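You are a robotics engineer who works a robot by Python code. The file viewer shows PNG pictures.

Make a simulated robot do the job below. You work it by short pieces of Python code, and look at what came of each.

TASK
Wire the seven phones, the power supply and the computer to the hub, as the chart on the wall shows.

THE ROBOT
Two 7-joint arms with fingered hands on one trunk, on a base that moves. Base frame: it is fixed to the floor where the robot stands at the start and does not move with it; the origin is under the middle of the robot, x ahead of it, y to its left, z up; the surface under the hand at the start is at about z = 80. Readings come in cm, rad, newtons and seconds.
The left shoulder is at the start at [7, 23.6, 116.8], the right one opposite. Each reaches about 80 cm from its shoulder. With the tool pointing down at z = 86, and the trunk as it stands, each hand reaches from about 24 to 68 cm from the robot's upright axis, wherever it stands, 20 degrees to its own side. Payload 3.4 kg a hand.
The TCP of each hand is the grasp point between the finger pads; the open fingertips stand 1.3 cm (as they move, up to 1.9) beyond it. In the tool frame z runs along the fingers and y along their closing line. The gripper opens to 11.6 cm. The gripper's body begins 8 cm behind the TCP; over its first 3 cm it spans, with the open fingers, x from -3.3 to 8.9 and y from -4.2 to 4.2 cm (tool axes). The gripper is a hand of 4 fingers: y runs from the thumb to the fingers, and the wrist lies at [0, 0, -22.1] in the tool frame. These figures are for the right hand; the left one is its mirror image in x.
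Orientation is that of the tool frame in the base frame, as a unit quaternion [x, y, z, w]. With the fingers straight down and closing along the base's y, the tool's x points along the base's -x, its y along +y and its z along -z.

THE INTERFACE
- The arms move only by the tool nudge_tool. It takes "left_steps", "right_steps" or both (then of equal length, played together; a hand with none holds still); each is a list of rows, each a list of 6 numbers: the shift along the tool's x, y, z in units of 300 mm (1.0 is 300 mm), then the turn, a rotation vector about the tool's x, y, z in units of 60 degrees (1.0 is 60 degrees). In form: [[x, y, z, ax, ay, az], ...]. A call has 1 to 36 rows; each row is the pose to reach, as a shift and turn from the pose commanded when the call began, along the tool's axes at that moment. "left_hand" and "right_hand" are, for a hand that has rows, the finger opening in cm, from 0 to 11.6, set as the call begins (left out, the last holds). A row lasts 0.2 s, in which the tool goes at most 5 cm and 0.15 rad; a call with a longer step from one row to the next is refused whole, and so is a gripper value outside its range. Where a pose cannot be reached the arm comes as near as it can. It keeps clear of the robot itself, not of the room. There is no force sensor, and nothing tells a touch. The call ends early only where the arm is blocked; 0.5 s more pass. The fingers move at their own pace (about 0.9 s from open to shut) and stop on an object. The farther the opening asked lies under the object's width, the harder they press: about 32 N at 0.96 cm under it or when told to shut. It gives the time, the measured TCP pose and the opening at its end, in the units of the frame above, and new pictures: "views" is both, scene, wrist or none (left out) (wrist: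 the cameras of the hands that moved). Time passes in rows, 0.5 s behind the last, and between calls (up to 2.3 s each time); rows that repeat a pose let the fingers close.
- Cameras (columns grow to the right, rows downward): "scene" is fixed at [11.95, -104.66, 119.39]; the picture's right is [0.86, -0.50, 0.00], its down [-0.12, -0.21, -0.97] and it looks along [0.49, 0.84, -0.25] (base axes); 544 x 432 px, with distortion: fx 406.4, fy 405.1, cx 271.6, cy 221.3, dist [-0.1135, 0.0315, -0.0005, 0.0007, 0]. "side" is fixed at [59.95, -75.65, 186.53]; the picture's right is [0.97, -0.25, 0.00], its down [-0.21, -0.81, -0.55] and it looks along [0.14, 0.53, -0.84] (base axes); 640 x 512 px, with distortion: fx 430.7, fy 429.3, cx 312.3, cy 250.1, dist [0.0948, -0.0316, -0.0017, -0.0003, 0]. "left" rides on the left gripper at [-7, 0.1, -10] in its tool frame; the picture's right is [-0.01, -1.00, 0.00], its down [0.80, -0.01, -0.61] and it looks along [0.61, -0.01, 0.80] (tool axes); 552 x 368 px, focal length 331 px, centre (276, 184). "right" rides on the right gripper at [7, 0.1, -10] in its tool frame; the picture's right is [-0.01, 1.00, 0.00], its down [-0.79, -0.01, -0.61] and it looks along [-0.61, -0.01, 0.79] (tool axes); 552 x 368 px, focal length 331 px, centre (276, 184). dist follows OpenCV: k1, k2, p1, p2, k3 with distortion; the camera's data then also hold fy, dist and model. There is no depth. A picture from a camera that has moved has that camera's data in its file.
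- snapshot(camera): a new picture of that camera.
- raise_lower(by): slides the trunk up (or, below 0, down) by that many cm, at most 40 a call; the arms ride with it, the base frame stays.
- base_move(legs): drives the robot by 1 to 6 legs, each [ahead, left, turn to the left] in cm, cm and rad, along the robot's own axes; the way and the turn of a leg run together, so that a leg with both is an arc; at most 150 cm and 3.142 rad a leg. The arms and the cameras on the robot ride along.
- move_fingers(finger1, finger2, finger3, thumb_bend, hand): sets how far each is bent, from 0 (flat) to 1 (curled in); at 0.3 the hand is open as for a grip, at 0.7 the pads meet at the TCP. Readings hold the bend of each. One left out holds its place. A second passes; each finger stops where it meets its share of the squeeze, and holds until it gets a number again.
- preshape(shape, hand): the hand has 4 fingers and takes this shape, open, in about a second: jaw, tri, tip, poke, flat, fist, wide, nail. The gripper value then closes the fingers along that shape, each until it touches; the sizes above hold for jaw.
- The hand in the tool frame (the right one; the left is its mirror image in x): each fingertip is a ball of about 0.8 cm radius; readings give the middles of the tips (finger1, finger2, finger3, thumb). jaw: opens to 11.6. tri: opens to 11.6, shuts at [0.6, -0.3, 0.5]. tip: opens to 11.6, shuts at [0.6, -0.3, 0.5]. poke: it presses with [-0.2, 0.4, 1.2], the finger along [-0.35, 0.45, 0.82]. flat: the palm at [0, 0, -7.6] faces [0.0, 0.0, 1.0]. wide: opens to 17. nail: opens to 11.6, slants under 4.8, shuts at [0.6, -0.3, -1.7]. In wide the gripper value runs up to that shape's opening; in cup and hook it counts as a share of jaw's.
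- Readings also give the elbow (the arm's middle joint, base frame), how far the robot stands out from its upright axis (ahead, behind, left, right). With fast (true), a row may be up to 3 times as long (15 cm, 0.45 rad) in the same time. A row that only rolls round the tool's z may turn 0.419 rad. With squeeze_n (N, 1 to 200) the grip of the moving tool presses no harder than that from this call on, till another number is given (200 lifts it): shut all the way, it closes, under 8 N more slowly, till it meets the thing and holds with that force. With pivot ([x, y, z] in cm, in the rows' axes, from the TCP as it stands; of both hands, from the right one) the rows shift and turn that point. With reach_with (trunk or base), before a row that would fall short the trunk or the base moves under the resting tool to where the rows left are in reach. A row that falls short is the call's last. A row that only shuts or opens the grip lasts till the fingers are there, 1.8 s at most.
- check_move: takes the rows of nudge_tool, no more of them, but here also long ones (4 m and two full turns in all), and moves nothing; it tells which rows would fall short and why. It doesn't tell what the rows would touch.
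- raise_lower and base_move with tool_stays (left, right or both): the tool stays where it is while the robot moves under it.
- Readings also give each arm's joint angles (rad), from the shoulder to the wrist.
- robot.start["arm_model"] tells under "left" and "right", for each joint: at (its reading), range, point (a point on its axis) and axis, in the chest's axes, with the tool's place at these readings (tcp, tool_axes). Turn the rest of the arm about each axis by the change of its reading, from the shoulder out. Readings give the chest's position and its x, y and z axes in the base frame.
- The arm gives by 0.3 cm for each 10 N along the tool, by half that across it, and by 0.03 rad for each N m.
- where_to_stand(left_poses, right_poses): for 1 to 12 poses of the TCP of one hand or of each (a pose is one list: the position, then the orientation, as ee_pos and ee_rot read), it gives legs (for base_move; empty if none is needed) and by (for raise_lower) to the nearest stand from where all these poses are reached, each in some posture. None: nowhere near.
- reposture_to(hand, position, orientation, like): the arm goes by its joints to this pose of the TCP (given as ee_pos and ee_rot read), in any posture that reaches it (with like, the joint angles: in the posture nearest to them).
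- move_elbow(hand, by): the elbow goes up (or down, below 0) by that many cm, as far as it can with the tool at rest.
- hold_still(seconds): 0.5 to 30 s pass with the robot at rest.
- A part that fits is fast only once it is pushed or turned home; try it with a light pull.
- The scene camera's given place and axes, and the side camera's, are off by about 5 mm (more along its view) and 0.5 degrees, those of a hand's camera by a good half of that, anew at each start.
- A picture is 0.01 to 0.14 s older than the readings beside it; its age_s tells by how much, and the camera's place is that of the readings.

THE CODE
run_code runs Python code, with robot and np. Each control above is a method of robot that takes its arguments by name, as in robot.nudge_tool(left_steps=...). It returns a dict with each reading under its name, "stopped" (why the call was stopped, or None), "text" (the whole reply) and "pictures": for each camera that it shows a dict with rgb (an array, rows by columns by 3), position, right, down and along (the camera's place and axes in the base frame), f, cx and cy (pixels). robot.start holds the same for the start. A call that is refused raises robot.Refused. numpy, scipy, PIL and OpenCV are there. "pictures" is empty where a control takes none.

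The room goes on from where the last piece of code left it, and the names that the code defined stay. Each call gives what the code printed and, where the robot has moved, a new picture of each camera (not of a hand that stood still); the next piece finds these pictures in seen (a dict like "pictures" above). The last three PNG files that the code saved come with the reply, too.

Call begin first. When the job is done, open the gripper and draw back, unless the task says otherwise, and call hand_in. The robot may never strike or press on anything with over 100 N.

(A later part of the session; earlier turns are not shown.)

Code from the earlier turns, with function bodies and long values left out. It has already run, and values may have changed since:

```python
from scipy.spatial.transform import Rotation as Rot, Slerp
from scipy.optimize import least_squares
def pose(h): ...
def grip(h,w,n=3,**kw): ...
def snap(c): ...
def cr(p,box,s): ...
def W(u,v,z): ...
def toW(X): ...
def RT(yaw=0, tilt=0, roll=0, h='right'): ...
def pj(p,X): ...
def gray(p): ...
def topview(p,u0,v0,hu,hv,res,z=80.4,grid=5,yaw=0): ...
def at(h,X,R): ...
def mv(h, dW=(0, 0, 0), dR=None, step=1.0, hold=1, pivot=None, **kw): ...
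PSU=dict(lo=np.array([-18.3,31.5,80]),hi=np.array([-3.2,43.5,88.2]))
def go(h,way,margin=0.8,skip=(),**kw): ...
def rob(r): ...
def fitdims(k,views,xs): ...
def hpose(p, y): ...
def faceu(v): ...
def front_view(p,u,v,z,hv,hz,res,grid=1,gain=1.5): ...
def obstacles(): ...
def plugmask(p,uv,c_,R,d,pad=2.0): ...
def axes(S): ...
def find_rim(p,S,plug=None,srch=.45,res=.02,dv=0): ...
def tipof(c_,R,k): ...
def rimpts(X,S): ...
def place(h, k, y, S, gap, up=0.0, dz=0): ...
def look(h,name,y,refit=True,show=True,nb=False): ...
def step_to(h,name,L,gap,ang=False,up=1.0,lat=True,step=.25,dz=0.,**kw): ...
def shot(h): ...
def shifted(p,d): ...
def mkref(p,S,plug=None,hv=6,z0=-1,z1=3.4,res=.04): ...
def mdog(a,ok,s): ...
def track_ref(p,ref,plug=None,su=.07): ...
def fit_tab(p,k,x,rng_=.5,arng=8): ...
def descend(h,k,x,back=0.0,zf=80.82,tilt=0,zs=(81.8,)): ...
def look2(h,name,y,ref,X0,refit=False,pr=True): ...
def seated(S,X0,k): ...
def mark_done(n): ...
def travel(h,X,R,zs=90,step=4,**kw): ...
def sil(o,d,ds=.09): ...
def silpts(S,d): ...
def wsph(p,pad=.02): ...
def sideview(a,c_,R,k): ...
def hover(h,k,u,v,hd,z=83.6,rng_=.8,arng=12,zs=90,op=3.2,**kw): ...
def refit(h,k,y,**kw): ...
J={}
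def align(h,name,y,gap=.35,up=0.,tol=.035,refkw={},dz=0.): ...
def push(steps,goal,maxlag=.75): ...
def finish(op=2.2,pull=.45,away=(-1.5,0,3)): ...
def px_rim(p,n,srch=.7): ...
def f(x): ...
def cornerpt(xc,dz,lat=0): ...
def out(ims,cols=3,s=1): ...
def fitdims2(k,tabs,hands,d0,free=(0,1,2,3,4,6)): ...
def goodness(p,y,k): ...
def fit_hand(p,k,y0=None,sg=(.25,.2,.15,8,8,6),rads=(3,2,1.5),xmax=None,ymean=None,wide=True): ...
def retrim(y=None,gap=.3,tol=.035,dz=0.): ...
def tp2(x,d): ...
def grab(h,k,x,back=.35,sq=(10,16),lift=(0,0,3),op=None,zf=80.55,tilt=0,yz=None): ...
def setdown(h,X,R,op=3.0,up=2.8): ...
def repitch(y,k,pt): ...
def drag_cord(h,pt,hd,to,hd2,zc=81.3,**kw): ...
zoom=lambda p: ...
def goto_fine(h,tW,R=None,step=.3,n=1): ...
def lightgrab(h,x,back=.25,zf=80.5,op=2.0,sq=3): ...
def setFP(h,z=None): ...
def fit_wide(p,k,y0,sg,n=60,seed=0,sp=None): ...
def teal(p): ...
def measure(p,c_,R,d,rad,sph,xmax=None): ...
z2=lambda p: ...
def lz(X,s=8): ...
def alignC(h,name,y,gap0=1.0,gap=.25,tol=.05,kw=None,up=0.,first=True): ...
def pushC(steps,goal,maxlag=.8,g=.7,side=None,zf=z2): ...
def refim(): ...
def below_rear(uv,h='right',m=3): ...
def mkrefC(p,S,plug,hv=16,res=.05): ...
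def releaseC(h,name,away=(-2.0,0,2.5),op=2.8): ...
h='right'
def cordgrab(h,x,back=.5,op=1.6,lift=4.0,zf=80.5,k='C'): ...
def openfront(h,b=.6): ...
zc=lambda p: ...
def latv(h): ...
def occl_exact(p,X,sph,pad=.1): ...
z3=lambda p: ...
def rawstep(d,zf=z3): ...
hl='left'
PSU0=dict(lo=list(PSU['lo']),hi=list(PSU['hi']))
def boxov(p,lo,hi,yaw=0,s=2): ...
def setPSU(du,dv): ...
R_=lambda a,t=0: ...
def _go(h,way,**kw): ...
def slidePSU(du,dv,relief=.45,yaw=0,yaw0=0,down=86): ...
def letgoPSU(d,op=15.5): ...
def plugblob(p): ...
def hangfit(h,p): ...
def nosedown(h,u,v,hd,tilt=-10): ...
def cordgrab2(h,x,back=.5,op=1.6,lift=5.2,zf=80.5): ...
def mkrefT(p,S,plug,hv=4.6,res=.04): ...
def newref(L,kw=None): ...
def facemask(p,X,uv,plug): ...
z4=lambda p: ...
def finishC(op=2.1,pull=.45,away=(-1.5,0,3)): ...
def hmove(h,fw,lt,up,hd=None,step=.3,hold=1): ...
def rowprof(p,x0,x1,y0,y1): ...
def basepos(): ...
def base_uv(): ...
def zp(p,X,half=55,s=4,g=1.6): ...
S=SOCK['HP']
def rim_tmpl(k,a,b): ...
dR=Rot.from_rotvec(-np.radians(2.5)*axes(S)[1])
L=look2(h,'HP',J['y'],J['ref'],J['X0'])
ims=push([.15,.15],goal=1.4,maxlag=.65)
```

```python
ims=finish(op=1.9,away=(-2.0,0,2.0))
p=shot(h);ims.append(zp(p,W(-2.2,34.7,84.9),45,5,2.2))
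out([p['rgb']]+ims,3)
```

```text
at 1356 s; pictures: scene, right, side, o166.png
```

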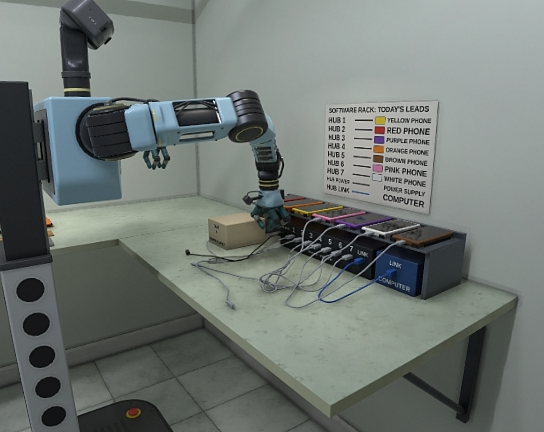

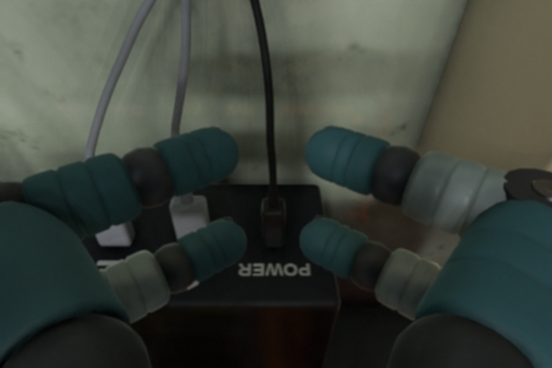

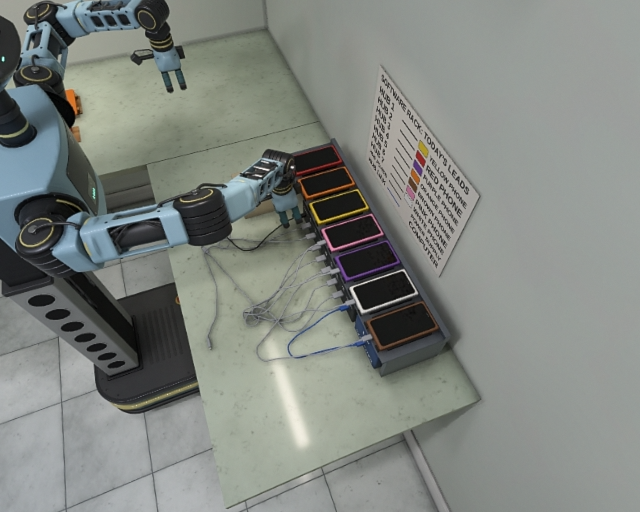

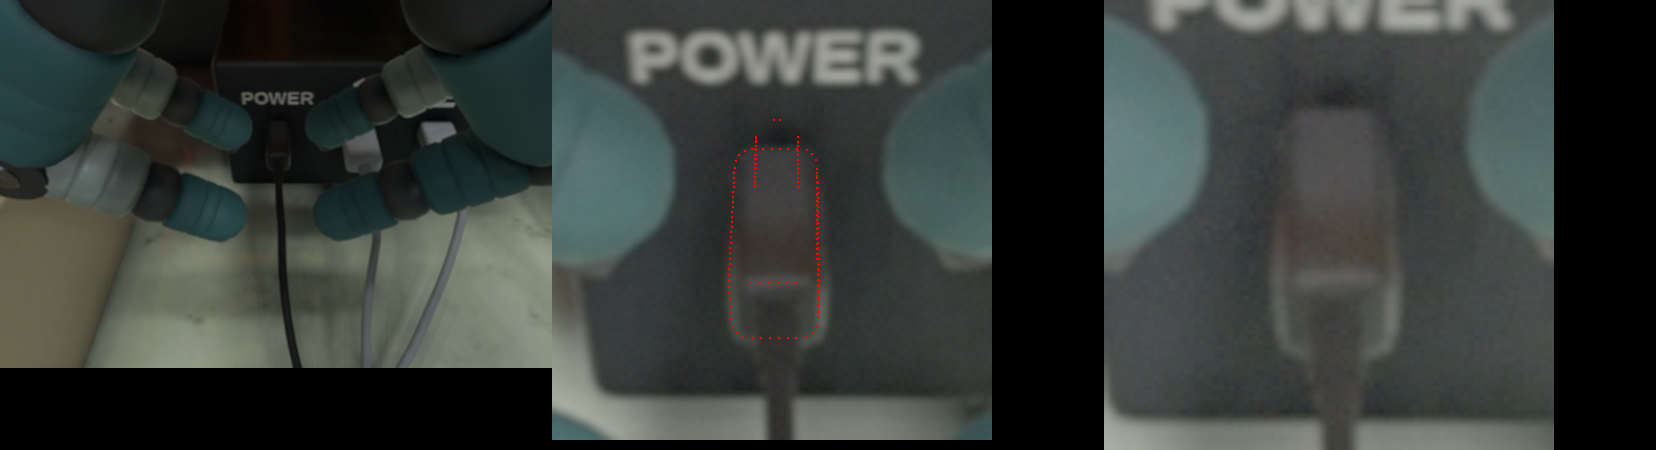

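```python
go(h,[at(h,W(-10,34,94),RT(0,3,h=h)),at(h,W(-20,20,100),RT(0,0,h=h))],step=2.5,quiet=True)
```

```text
at 1359 s; pictures: scene, right, side
```

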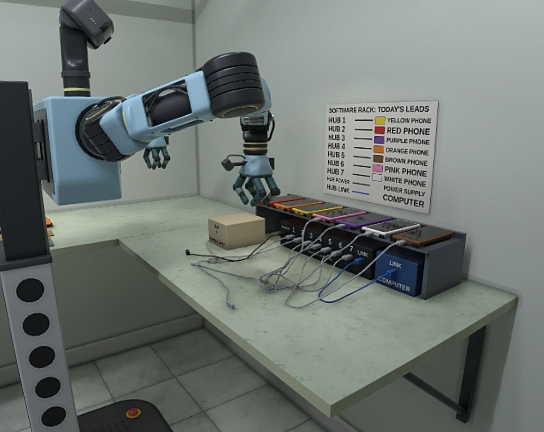

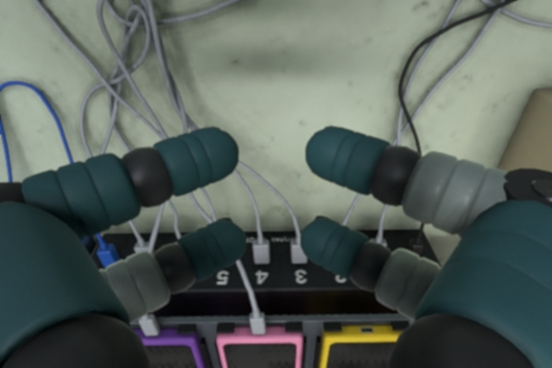

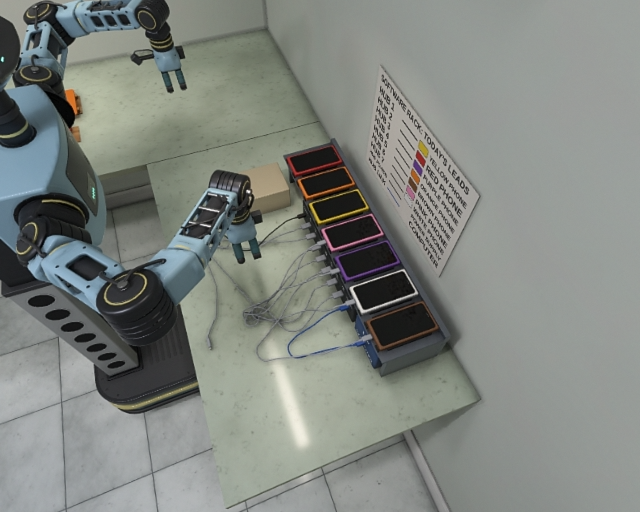

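```python
grip(hl,6,3)
go(hl,[at(hl,W(-12,58,102),RT(-50,0,h=hl)),at(hl,W(-4.5,41,96.5),RT(-90,0,h=hl))],step=3,hold=2,quiet=True)
p=shot(hl)
out([p['rgb'],zp(p,W(-1.8,32.5,84.9),45,8,2.0)],2)
```

```text
at 1364 s; pictures: scene, left, side, o167.png
```

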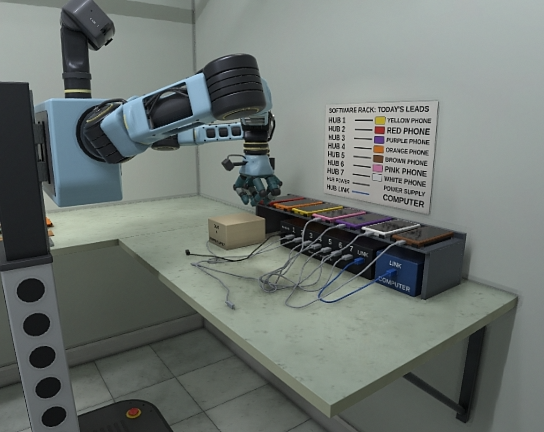

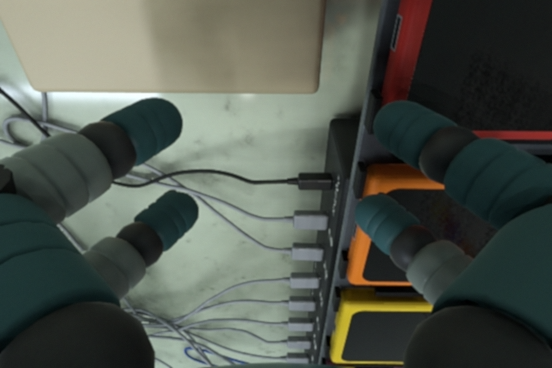

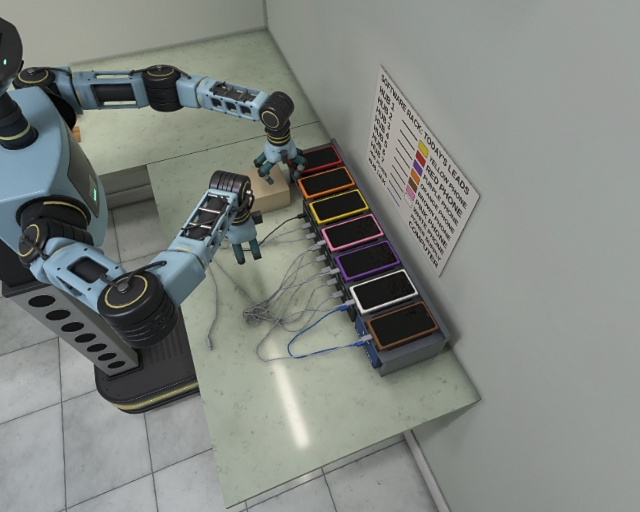

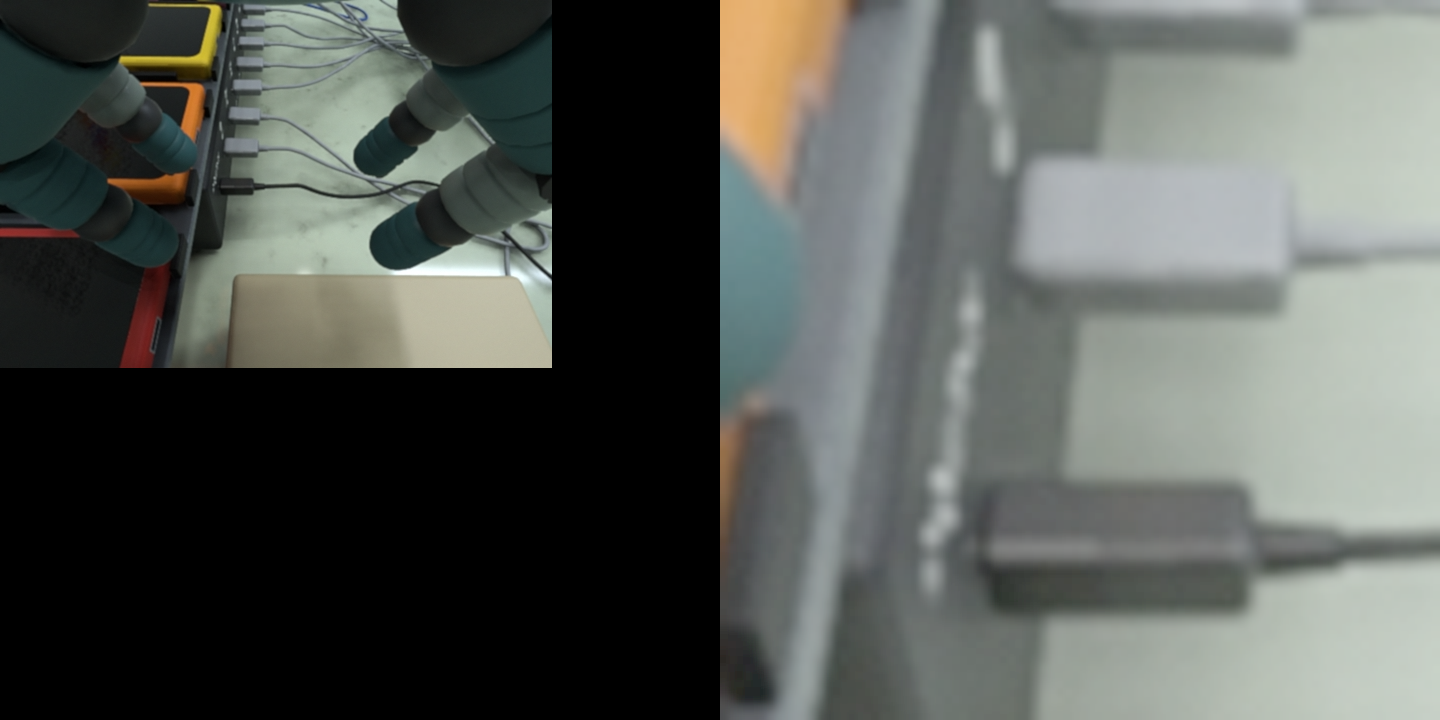

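```python
go(h,[at(h,W(-26,4,102),RT(0,0,h=h))],step=3,quiet=True)
go(hl,[at(hl,W(-12,49,102),RT(-40,0,h=hl)),at(hl,W(-20,49,102),RT(0,0,h=hl))],step=3,hold=1,quiet=True)
print(PSU,PSU0)
p=shot(hl);a=snap('side');b=snap('scene')
out([boxov(p,PSU['lo'],PSU['hi']),boxov(a,PSU['lo'],PSU['hi']),boxov(b,PSU['lo'],PSU['hi'])],3)
```

```text
{'lo': array([-18.023,  42.755,  80.   ]), 'hi': array([-3.023, 54.805, 88.5  ])} {'lo': [np.float64(-17.85), np.float64(31.35), np.float64(80.0)], 'hi': [np.float64(-2.85), np.float64(43.4), np.float64(88.5)]}
at 1370 s; pictures: scene, right, left, side, o168.png
```

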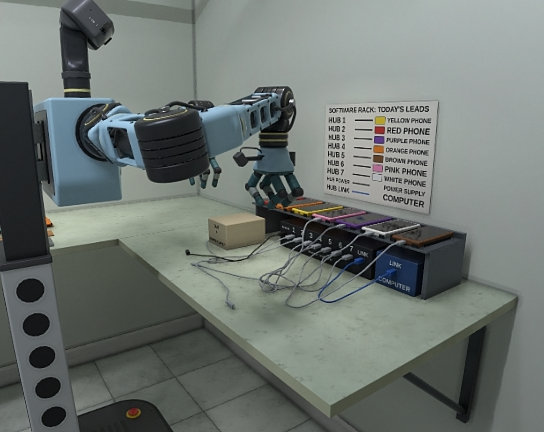

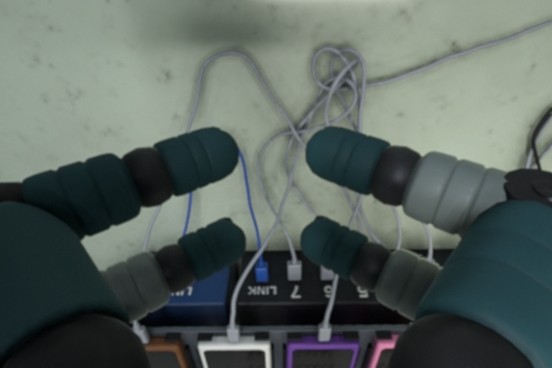

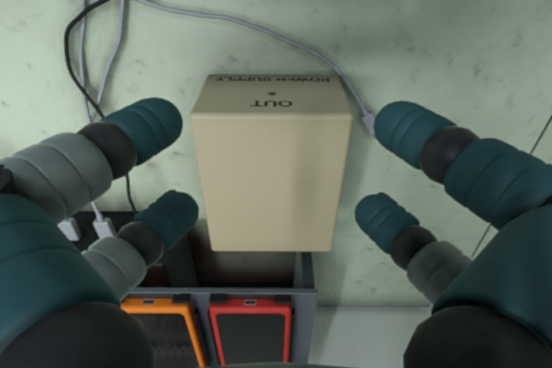

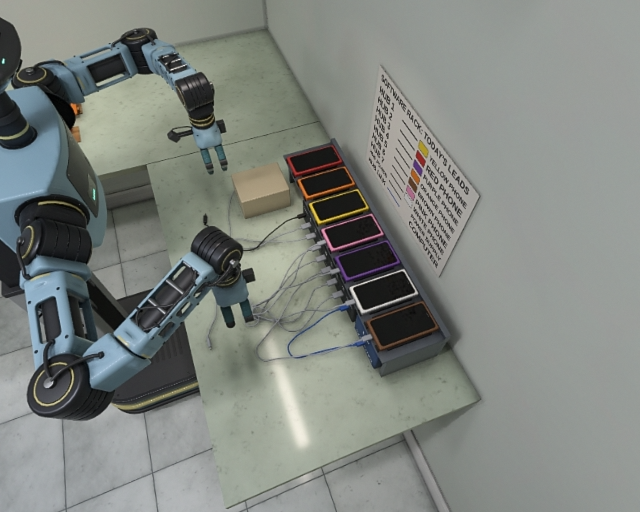

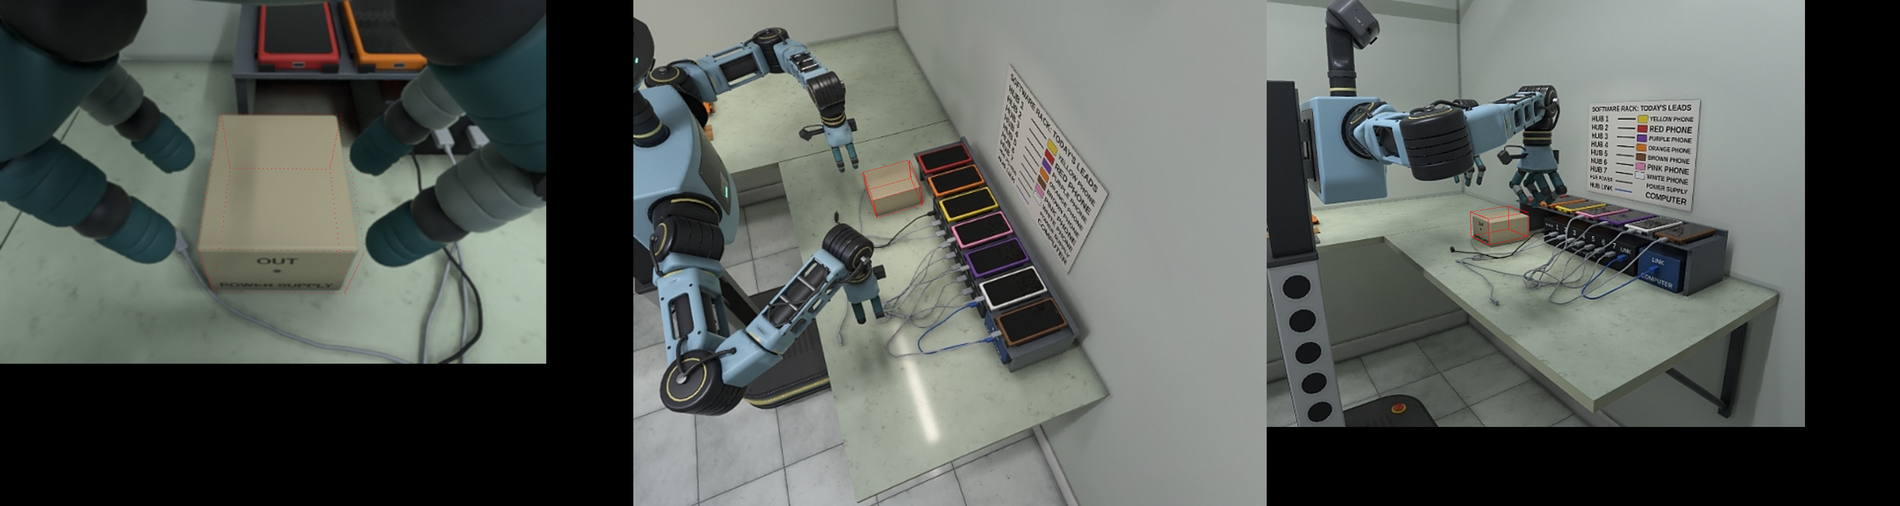

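```python
PSU['lo']=PSU['lo']+[0,.3,0];PSU['hi']=PSU['hi']+[0,.3,0]
d1=slidePSU(-.9,-6.0,relief=.45)
p=shot(hl);a=snap('side')
out([p['rgb'],cr(a,(200,140,340,260),4)],2)
```

```text
grip 11.81 [-11.141  49.471  85.86 ]
 slid None [-0.784 -6.092  0.08 ]
 rest [-0.784 -6.092  0.06 ]
at 1383 s; pictures: scene, left, side, o169.png
```

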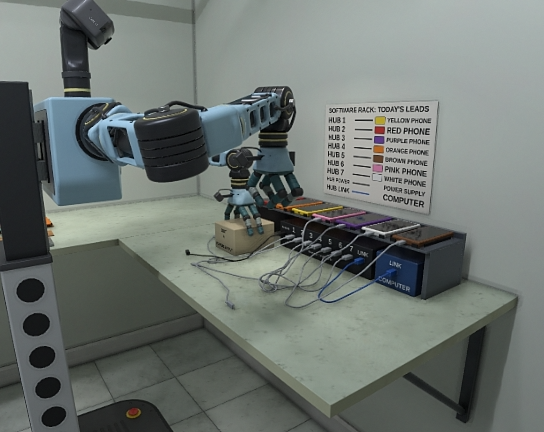

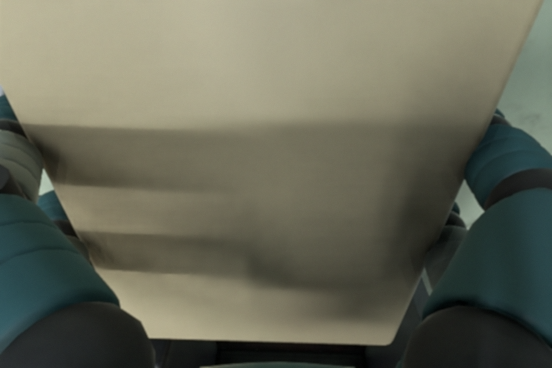

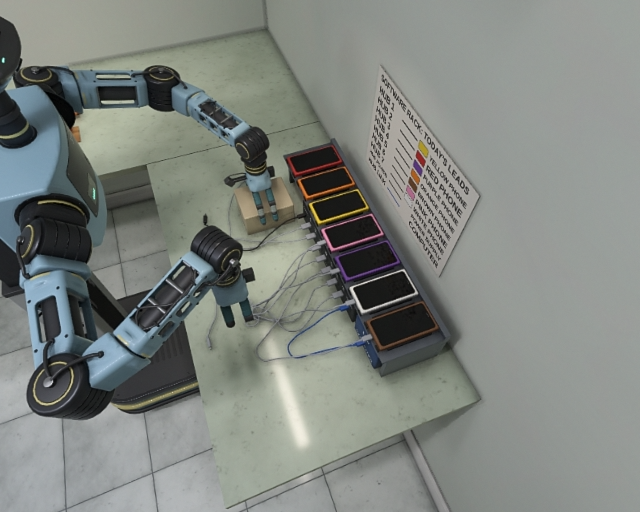

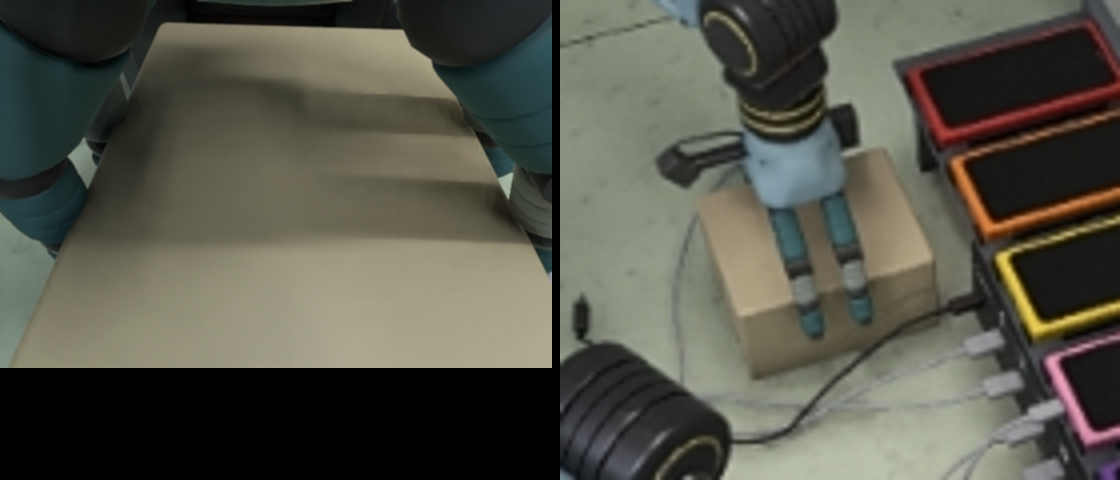

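```python
p0=toW(pose(hl)[0]);mv(hl,(0,0,.45),step=.3,hold=0);r=mv(hl,(-.3,-1.7,0),step=.4,hold=1,pivot=(0,0,0));mv(hl,(0,0,-.45),step=.3,hold=1);d2=toW(pose(hl)[0])-p0;print(d2)
letgoPSU(d1+d2,op=14.5)
go(hl,[at(hl,W(-20,36,101),RT(0,0,h=hl))],step=3,hold=1,quiet=True)
p=shot(hl);a=snap('side');b=snap('scene');print(PSU)
s0=robot.start['pictures']
bx=(200,140,340,260);by=(190,190,300,270)
out([boxov(p,PSU['lo'],PSU['hi']),cr(s0['side'],bx,4),cr(a,bx,4),topview(p,-10,38,12,10,.035,84.8,2),cr(s0['scene'],by,5),cr(b,by,5)],3)
```

```text
[-0.389 -1.84   0.02 ]
{'lo': array([-19.196,  35.123,  80.   ]), 'hi': array([-4.196, 47.173, 88.5  ])}
at 1390 s; pictures: scene, left, side, o170.png
```

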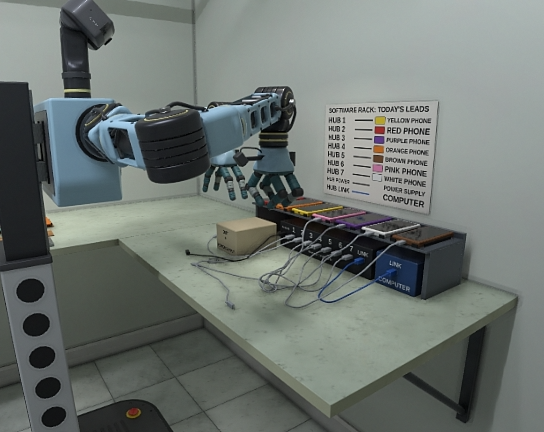

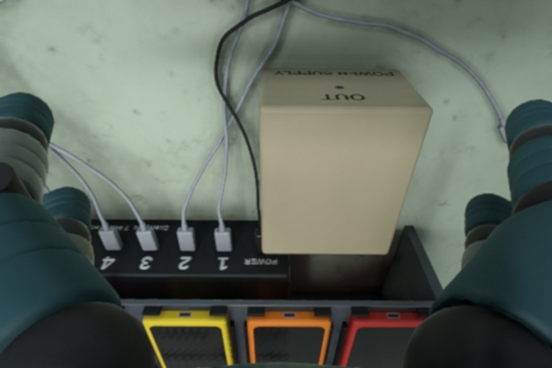

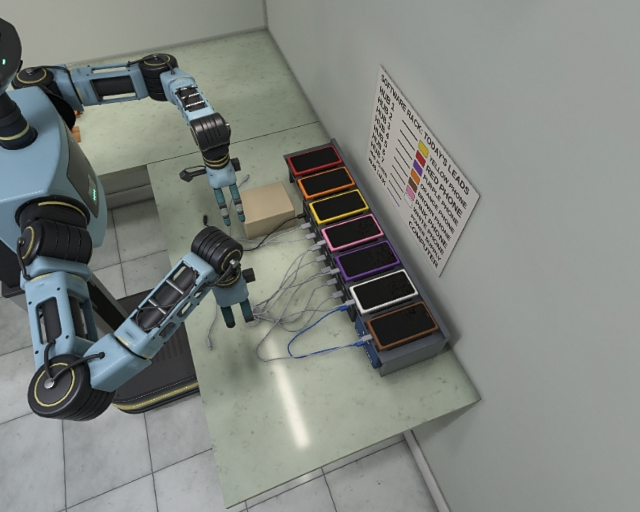

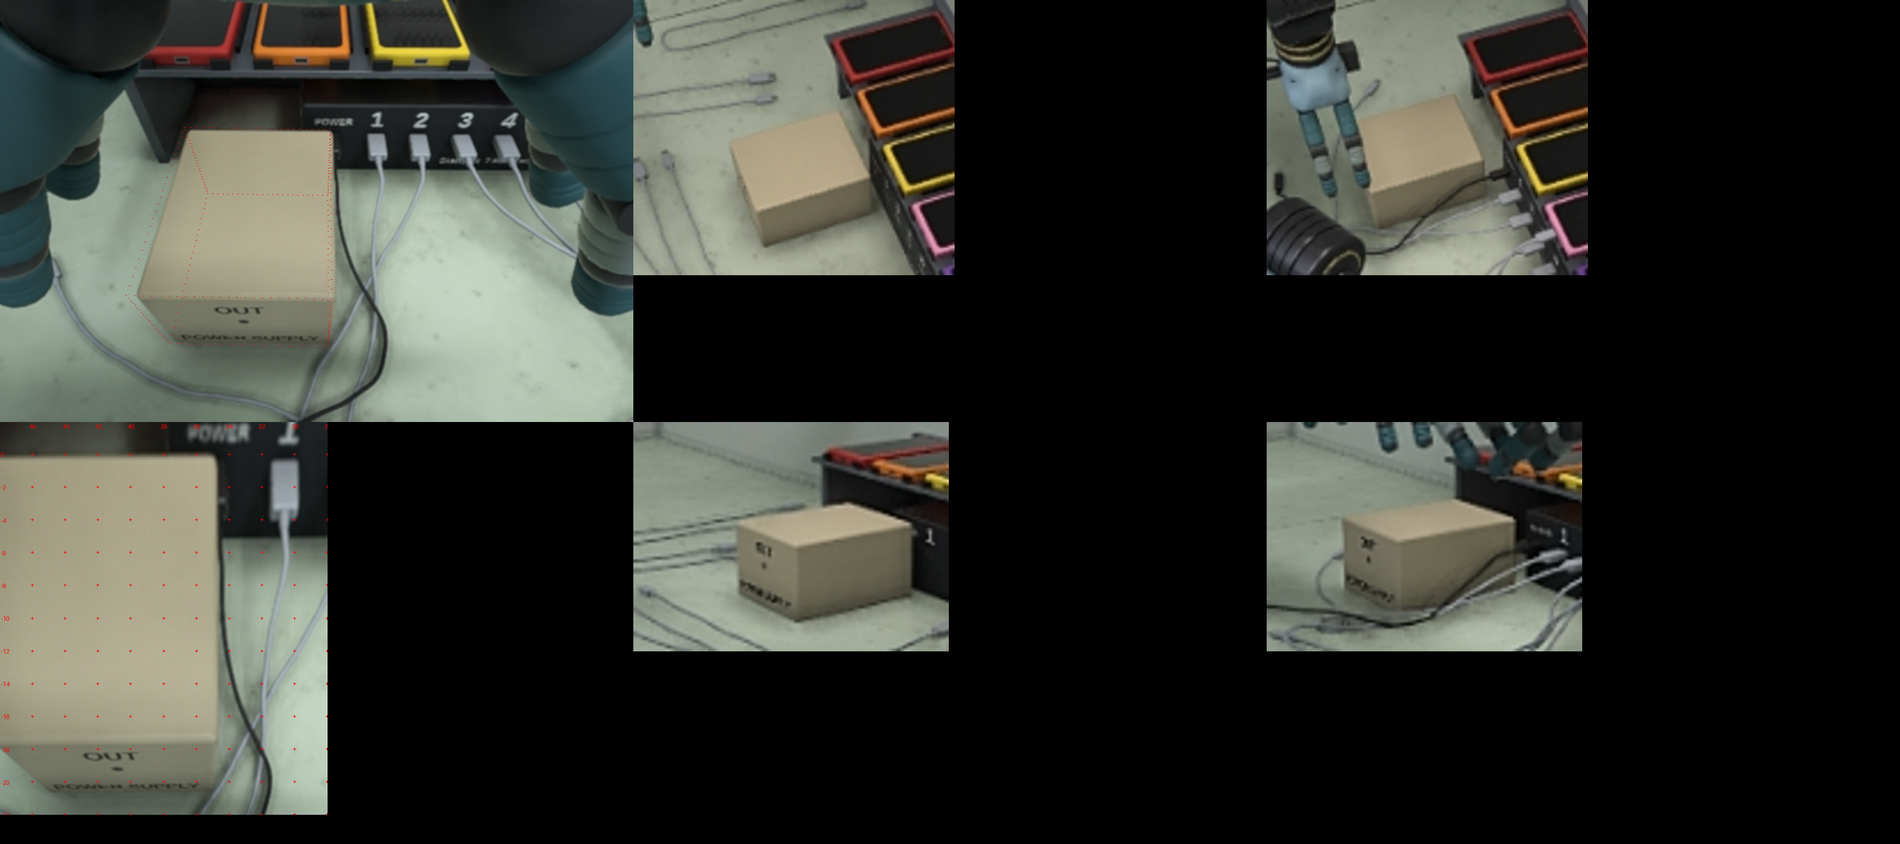

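```python
go(hl,[at(hl,W(-22,62,103),RT(0,0,h=hl))],step=3,hold=0,quiet=True)
go(h,[at(h,W(-14,22,100),RT(30,0,h=h)),at(h,W(-7,30,96.5),RT(40,0,h=h))],step=3,hold=1,quiet=True)
p=shot(h)
ims=[p['rgb'],zp(p,W(-4,34.7,84.8),55,6,1.8)]
go(h,[at(h,W(-14,22,101),RT(20,0,h=h)),at(h,W(-26,4,102),RT(0,0,h=h))],step=3,quiet=True)
a=snap('side')
def topface(q):
    t=topview(q,-10,39,13,13,.04,88.5,0).astype(float);m=((t[...,0]-t[...,2])>22)&(t[...,0]>t[...,1]+8)
    return t.astype(np.uint8),m
for q in(s0['side'],a):
    t,m=topface(q);ims.append(topview(q,-10,39,13,13,.05,88.5,1))
out(ims,2)
```

```text
at 1400 s; pictures: scene, right, left, side, o171.png
```

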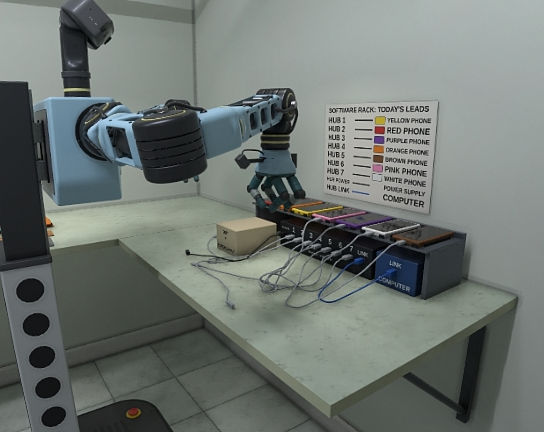

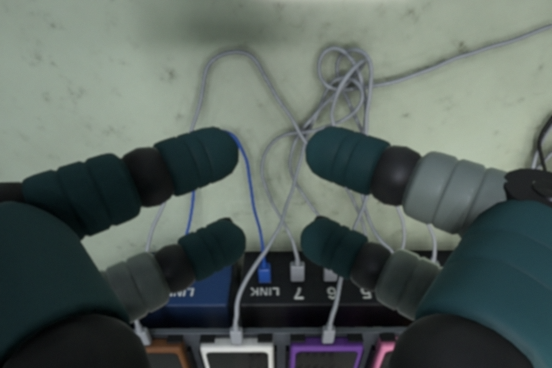

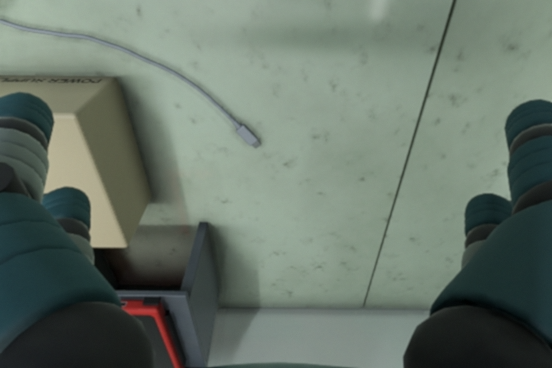

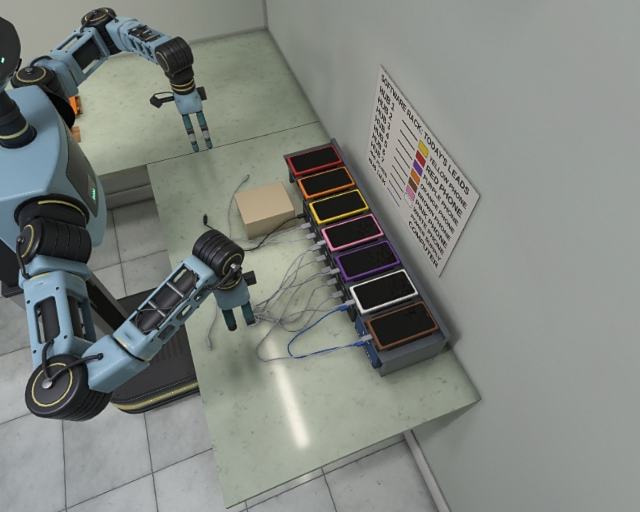

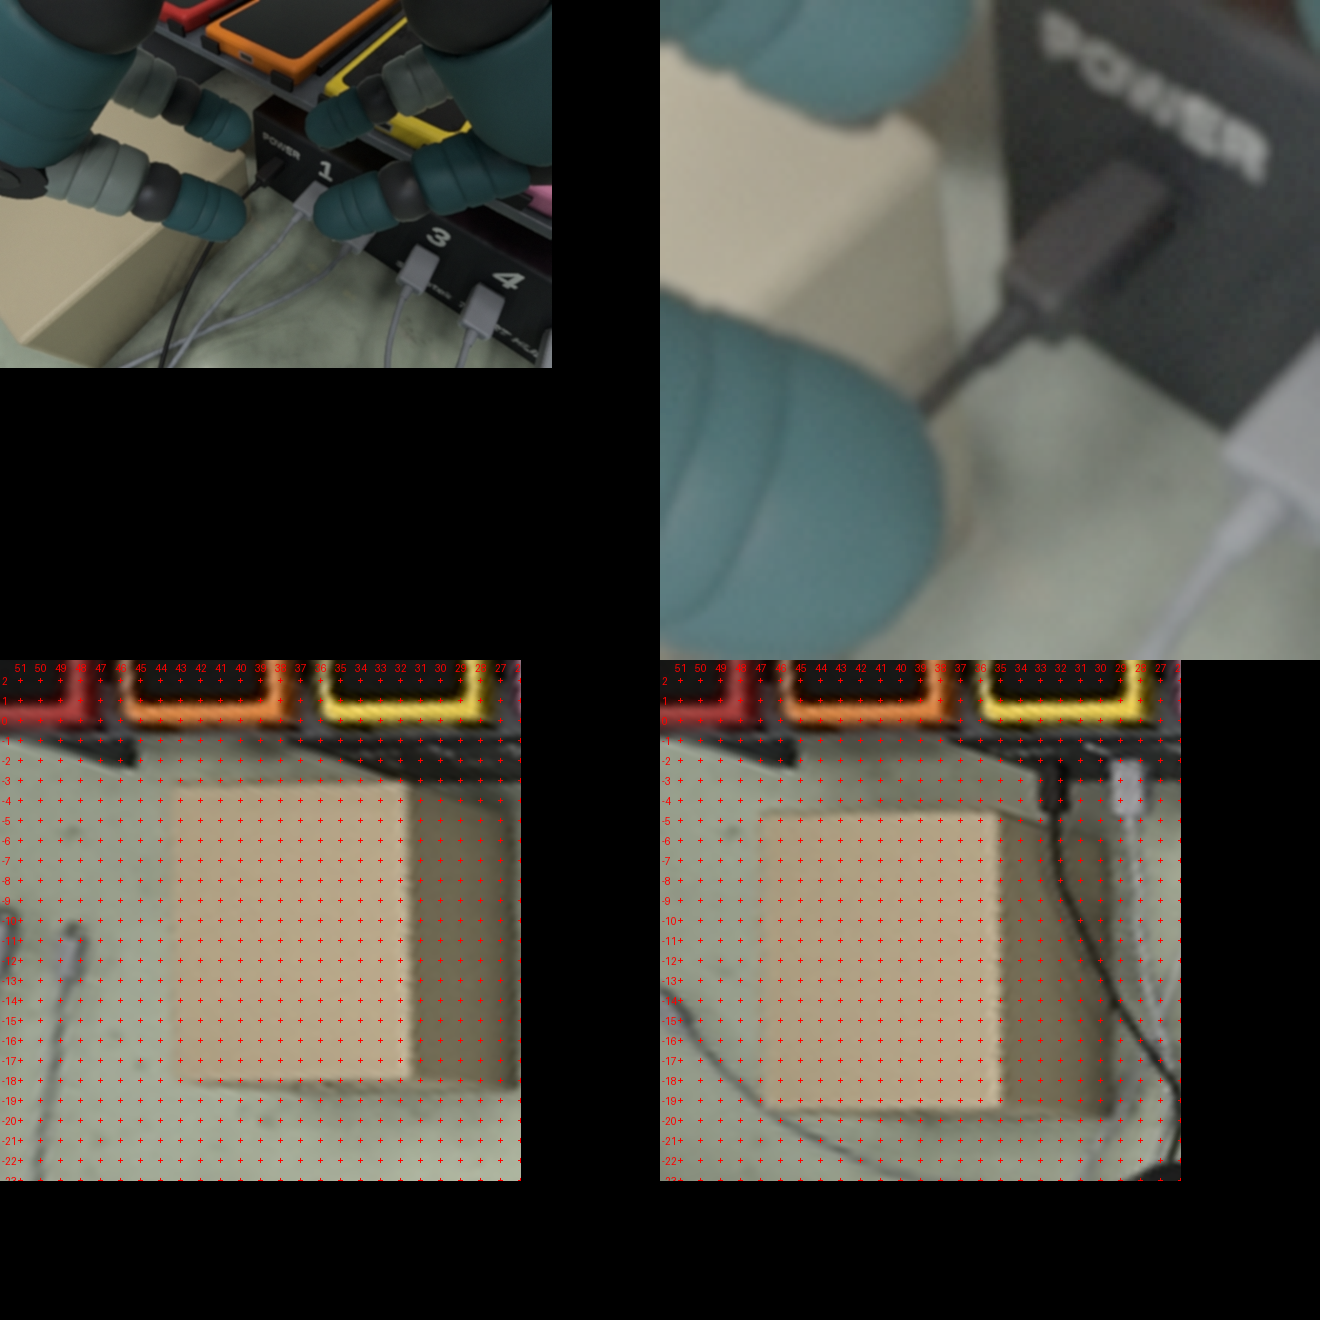

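```python
PSU['lo']=np.array([-19.3,34.9,80]);PSU['hi']=np.array([-4.3,46.9,88.5])
go(hl,[at(hl,W(-14,44,101),RT(0,0,h=hl))],step=3,quiet=True)
d=slidePSU(.1,.6,relief=.45)
letgoPSU(d,op=14.5)
go(hl,[at(hl,W(-22,62,103),RT(0,0,h=hl))],step=3,hold=0,quiet=True)
a=snap('side');print(PSU)
out([topview(q,-10,39,13,13,.04,88.5,1) for q in(s0['side'],a)],2)
```

```text
grip 13.94 [-12.268  41.012  86.05 ]
 slid None [-0.019  0.304  0.03 ]
 rest [-0.008  0.312  0.01 ]
{'lo': array([-19.308,  35.212,  80.   ]), 'hi': array([-4.308, 47.212, 88.5  ])}
at 1416 s; pictures: scene, left, side, o172.png
```

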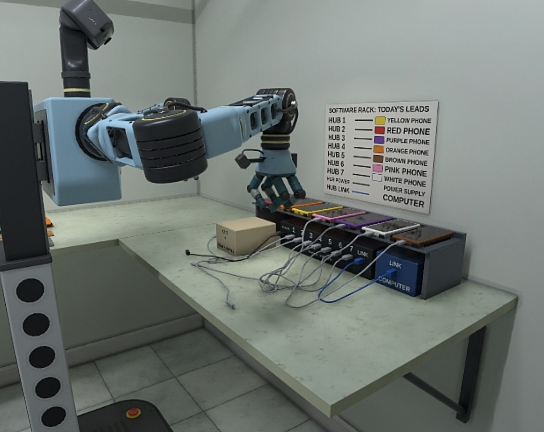

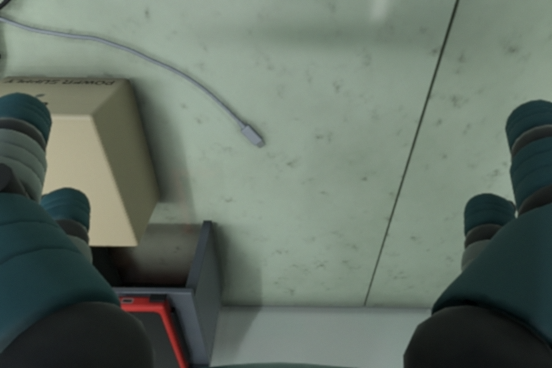

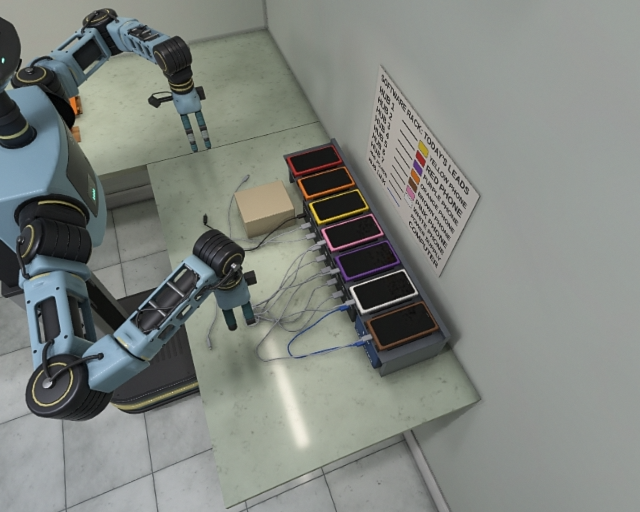

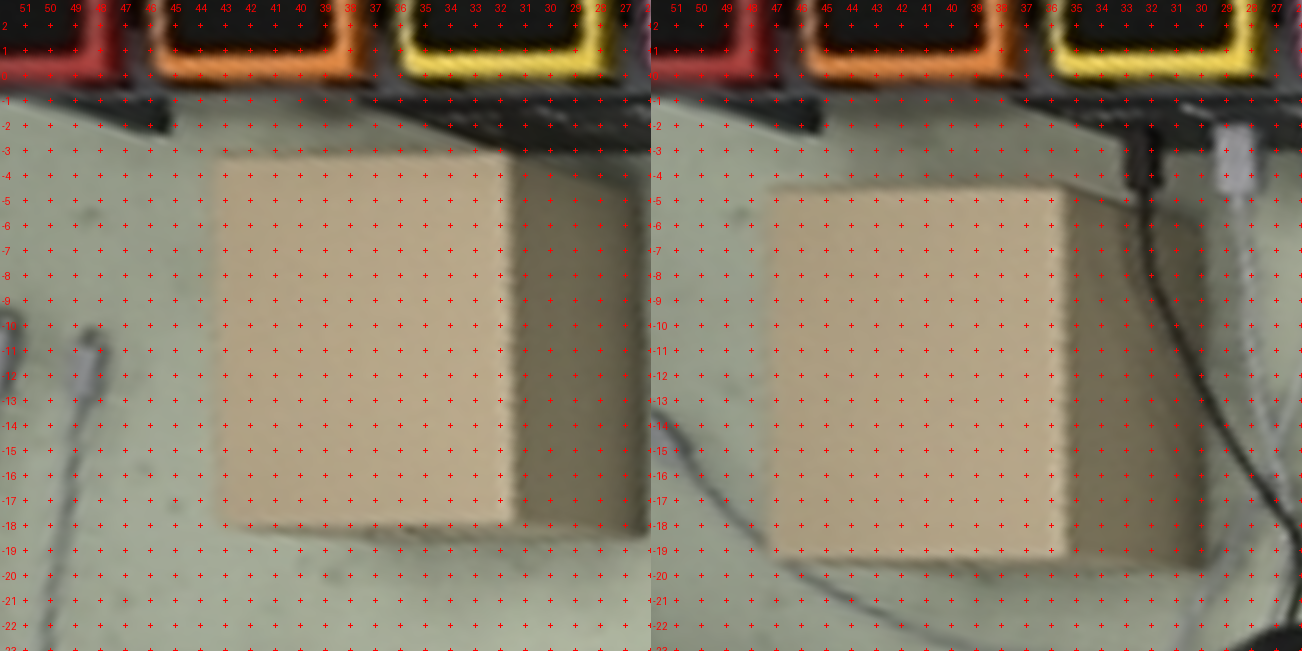

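```python
PSU['lo']=np.array([-19.25,35.3,80]);PSU['hi']=np.array([-4.25,47.3,88.5])
go(hl,[at(hl,W(-22,76,104),RT(0,0,h=hl))],step=3,hold=0,quiet=True)
grip(h,4.5,3)
VP=[]
for (u,v,z,yaw,tl) in((-30,41.3,95,0,0),(-25,41.3,87,0,20),(-24,41.3,88,0,0),(-25,38,86,30,15)):
    go(h,[at(h,W(u,v,z),RT(yaw,tl,h=h))],step=3,hold=1,quiet=True);VP.append(shot(h))
out([q['rgb'] for q in VP],2)
```

```text
at 1427 s; pictures: scene, right, left, side, o173.png
```

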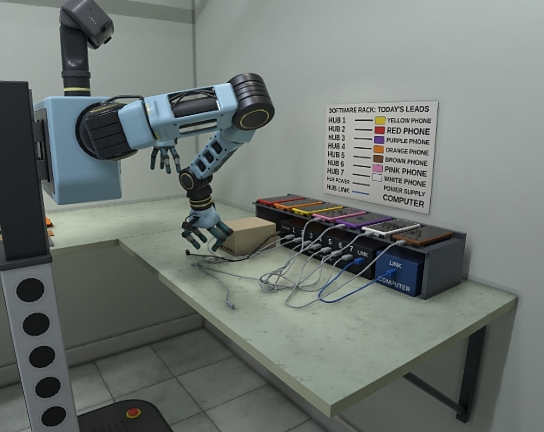

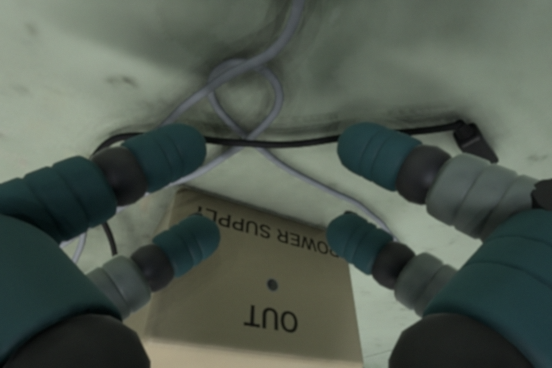

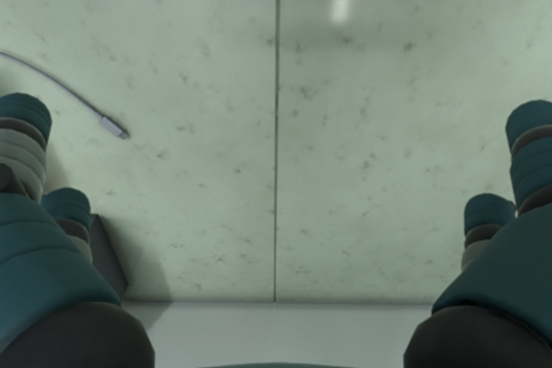

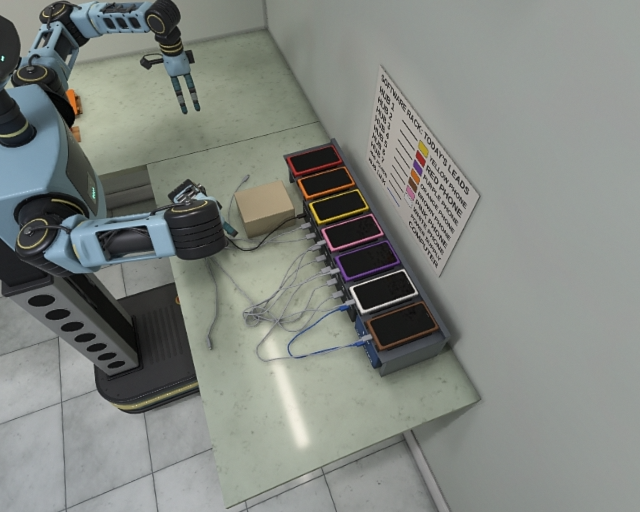

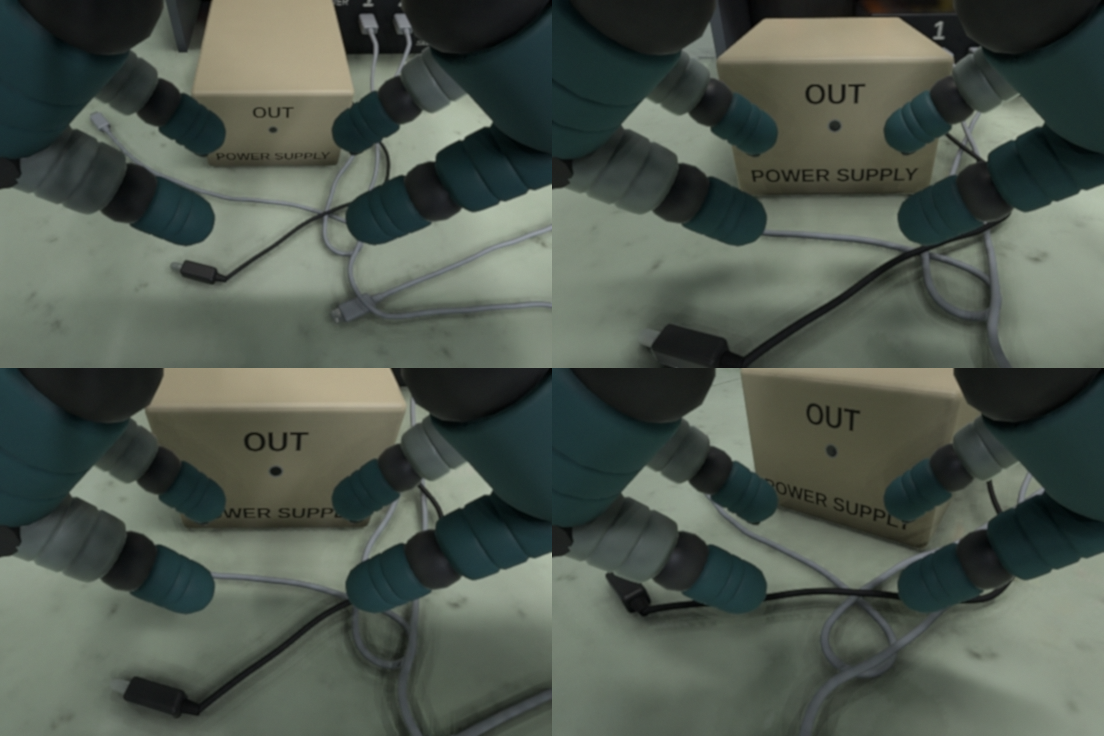

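```python
def darkc(p,uv,r=9):
    g=gray(p);x,y=np.round(uv).astype(int);w=g[y-r:y+r+1,x-r:x+r+1].astype(float);bg=np.median(w);m=np.clip(bg-w-.25*(bg-w.min()),0,None)
    yy,xx=np.mgrid[-r:r+1,-r:r+1];return np.array([x+(m*xx).sum()/m.sum(),y+(m*yy).sum()/m.sum()])
uvs=[darkc(q,u_) for q,u_ in zip(VP,[(273,130),(283,126),(276,103),(280,83)])]
s=least_squares(lambda X:np.concatenate([pj(q,W(*X))-u_ for q,u_ in zip(VP,uvs)]),[-19.2,41.3,84.8]);print(s.x,s.fun.round(1))
for q,u_ in zip(VP,uvs):
    s2=least_squares(lambda X:pj(q,W(X[0],X[1],84.82))-u_,[-19.2,41.3]);print(s2.x)
out([topview(VP[2],-26,41,8,10,.025,80.4,1),zp(VP[1],W(*s.x),20,10,1.3)],2)
```

```text
[-18.999  41.351  84.715] [ 0.5  0.6 -0.5  1.1  0.3 -0.7 -0.  -0.7]
[-19.045  41.388]
[-19.094  41.326]
[-19.183  41.369]
[-19.327  41.168]
at 1427 s; pictures: o174.png
```

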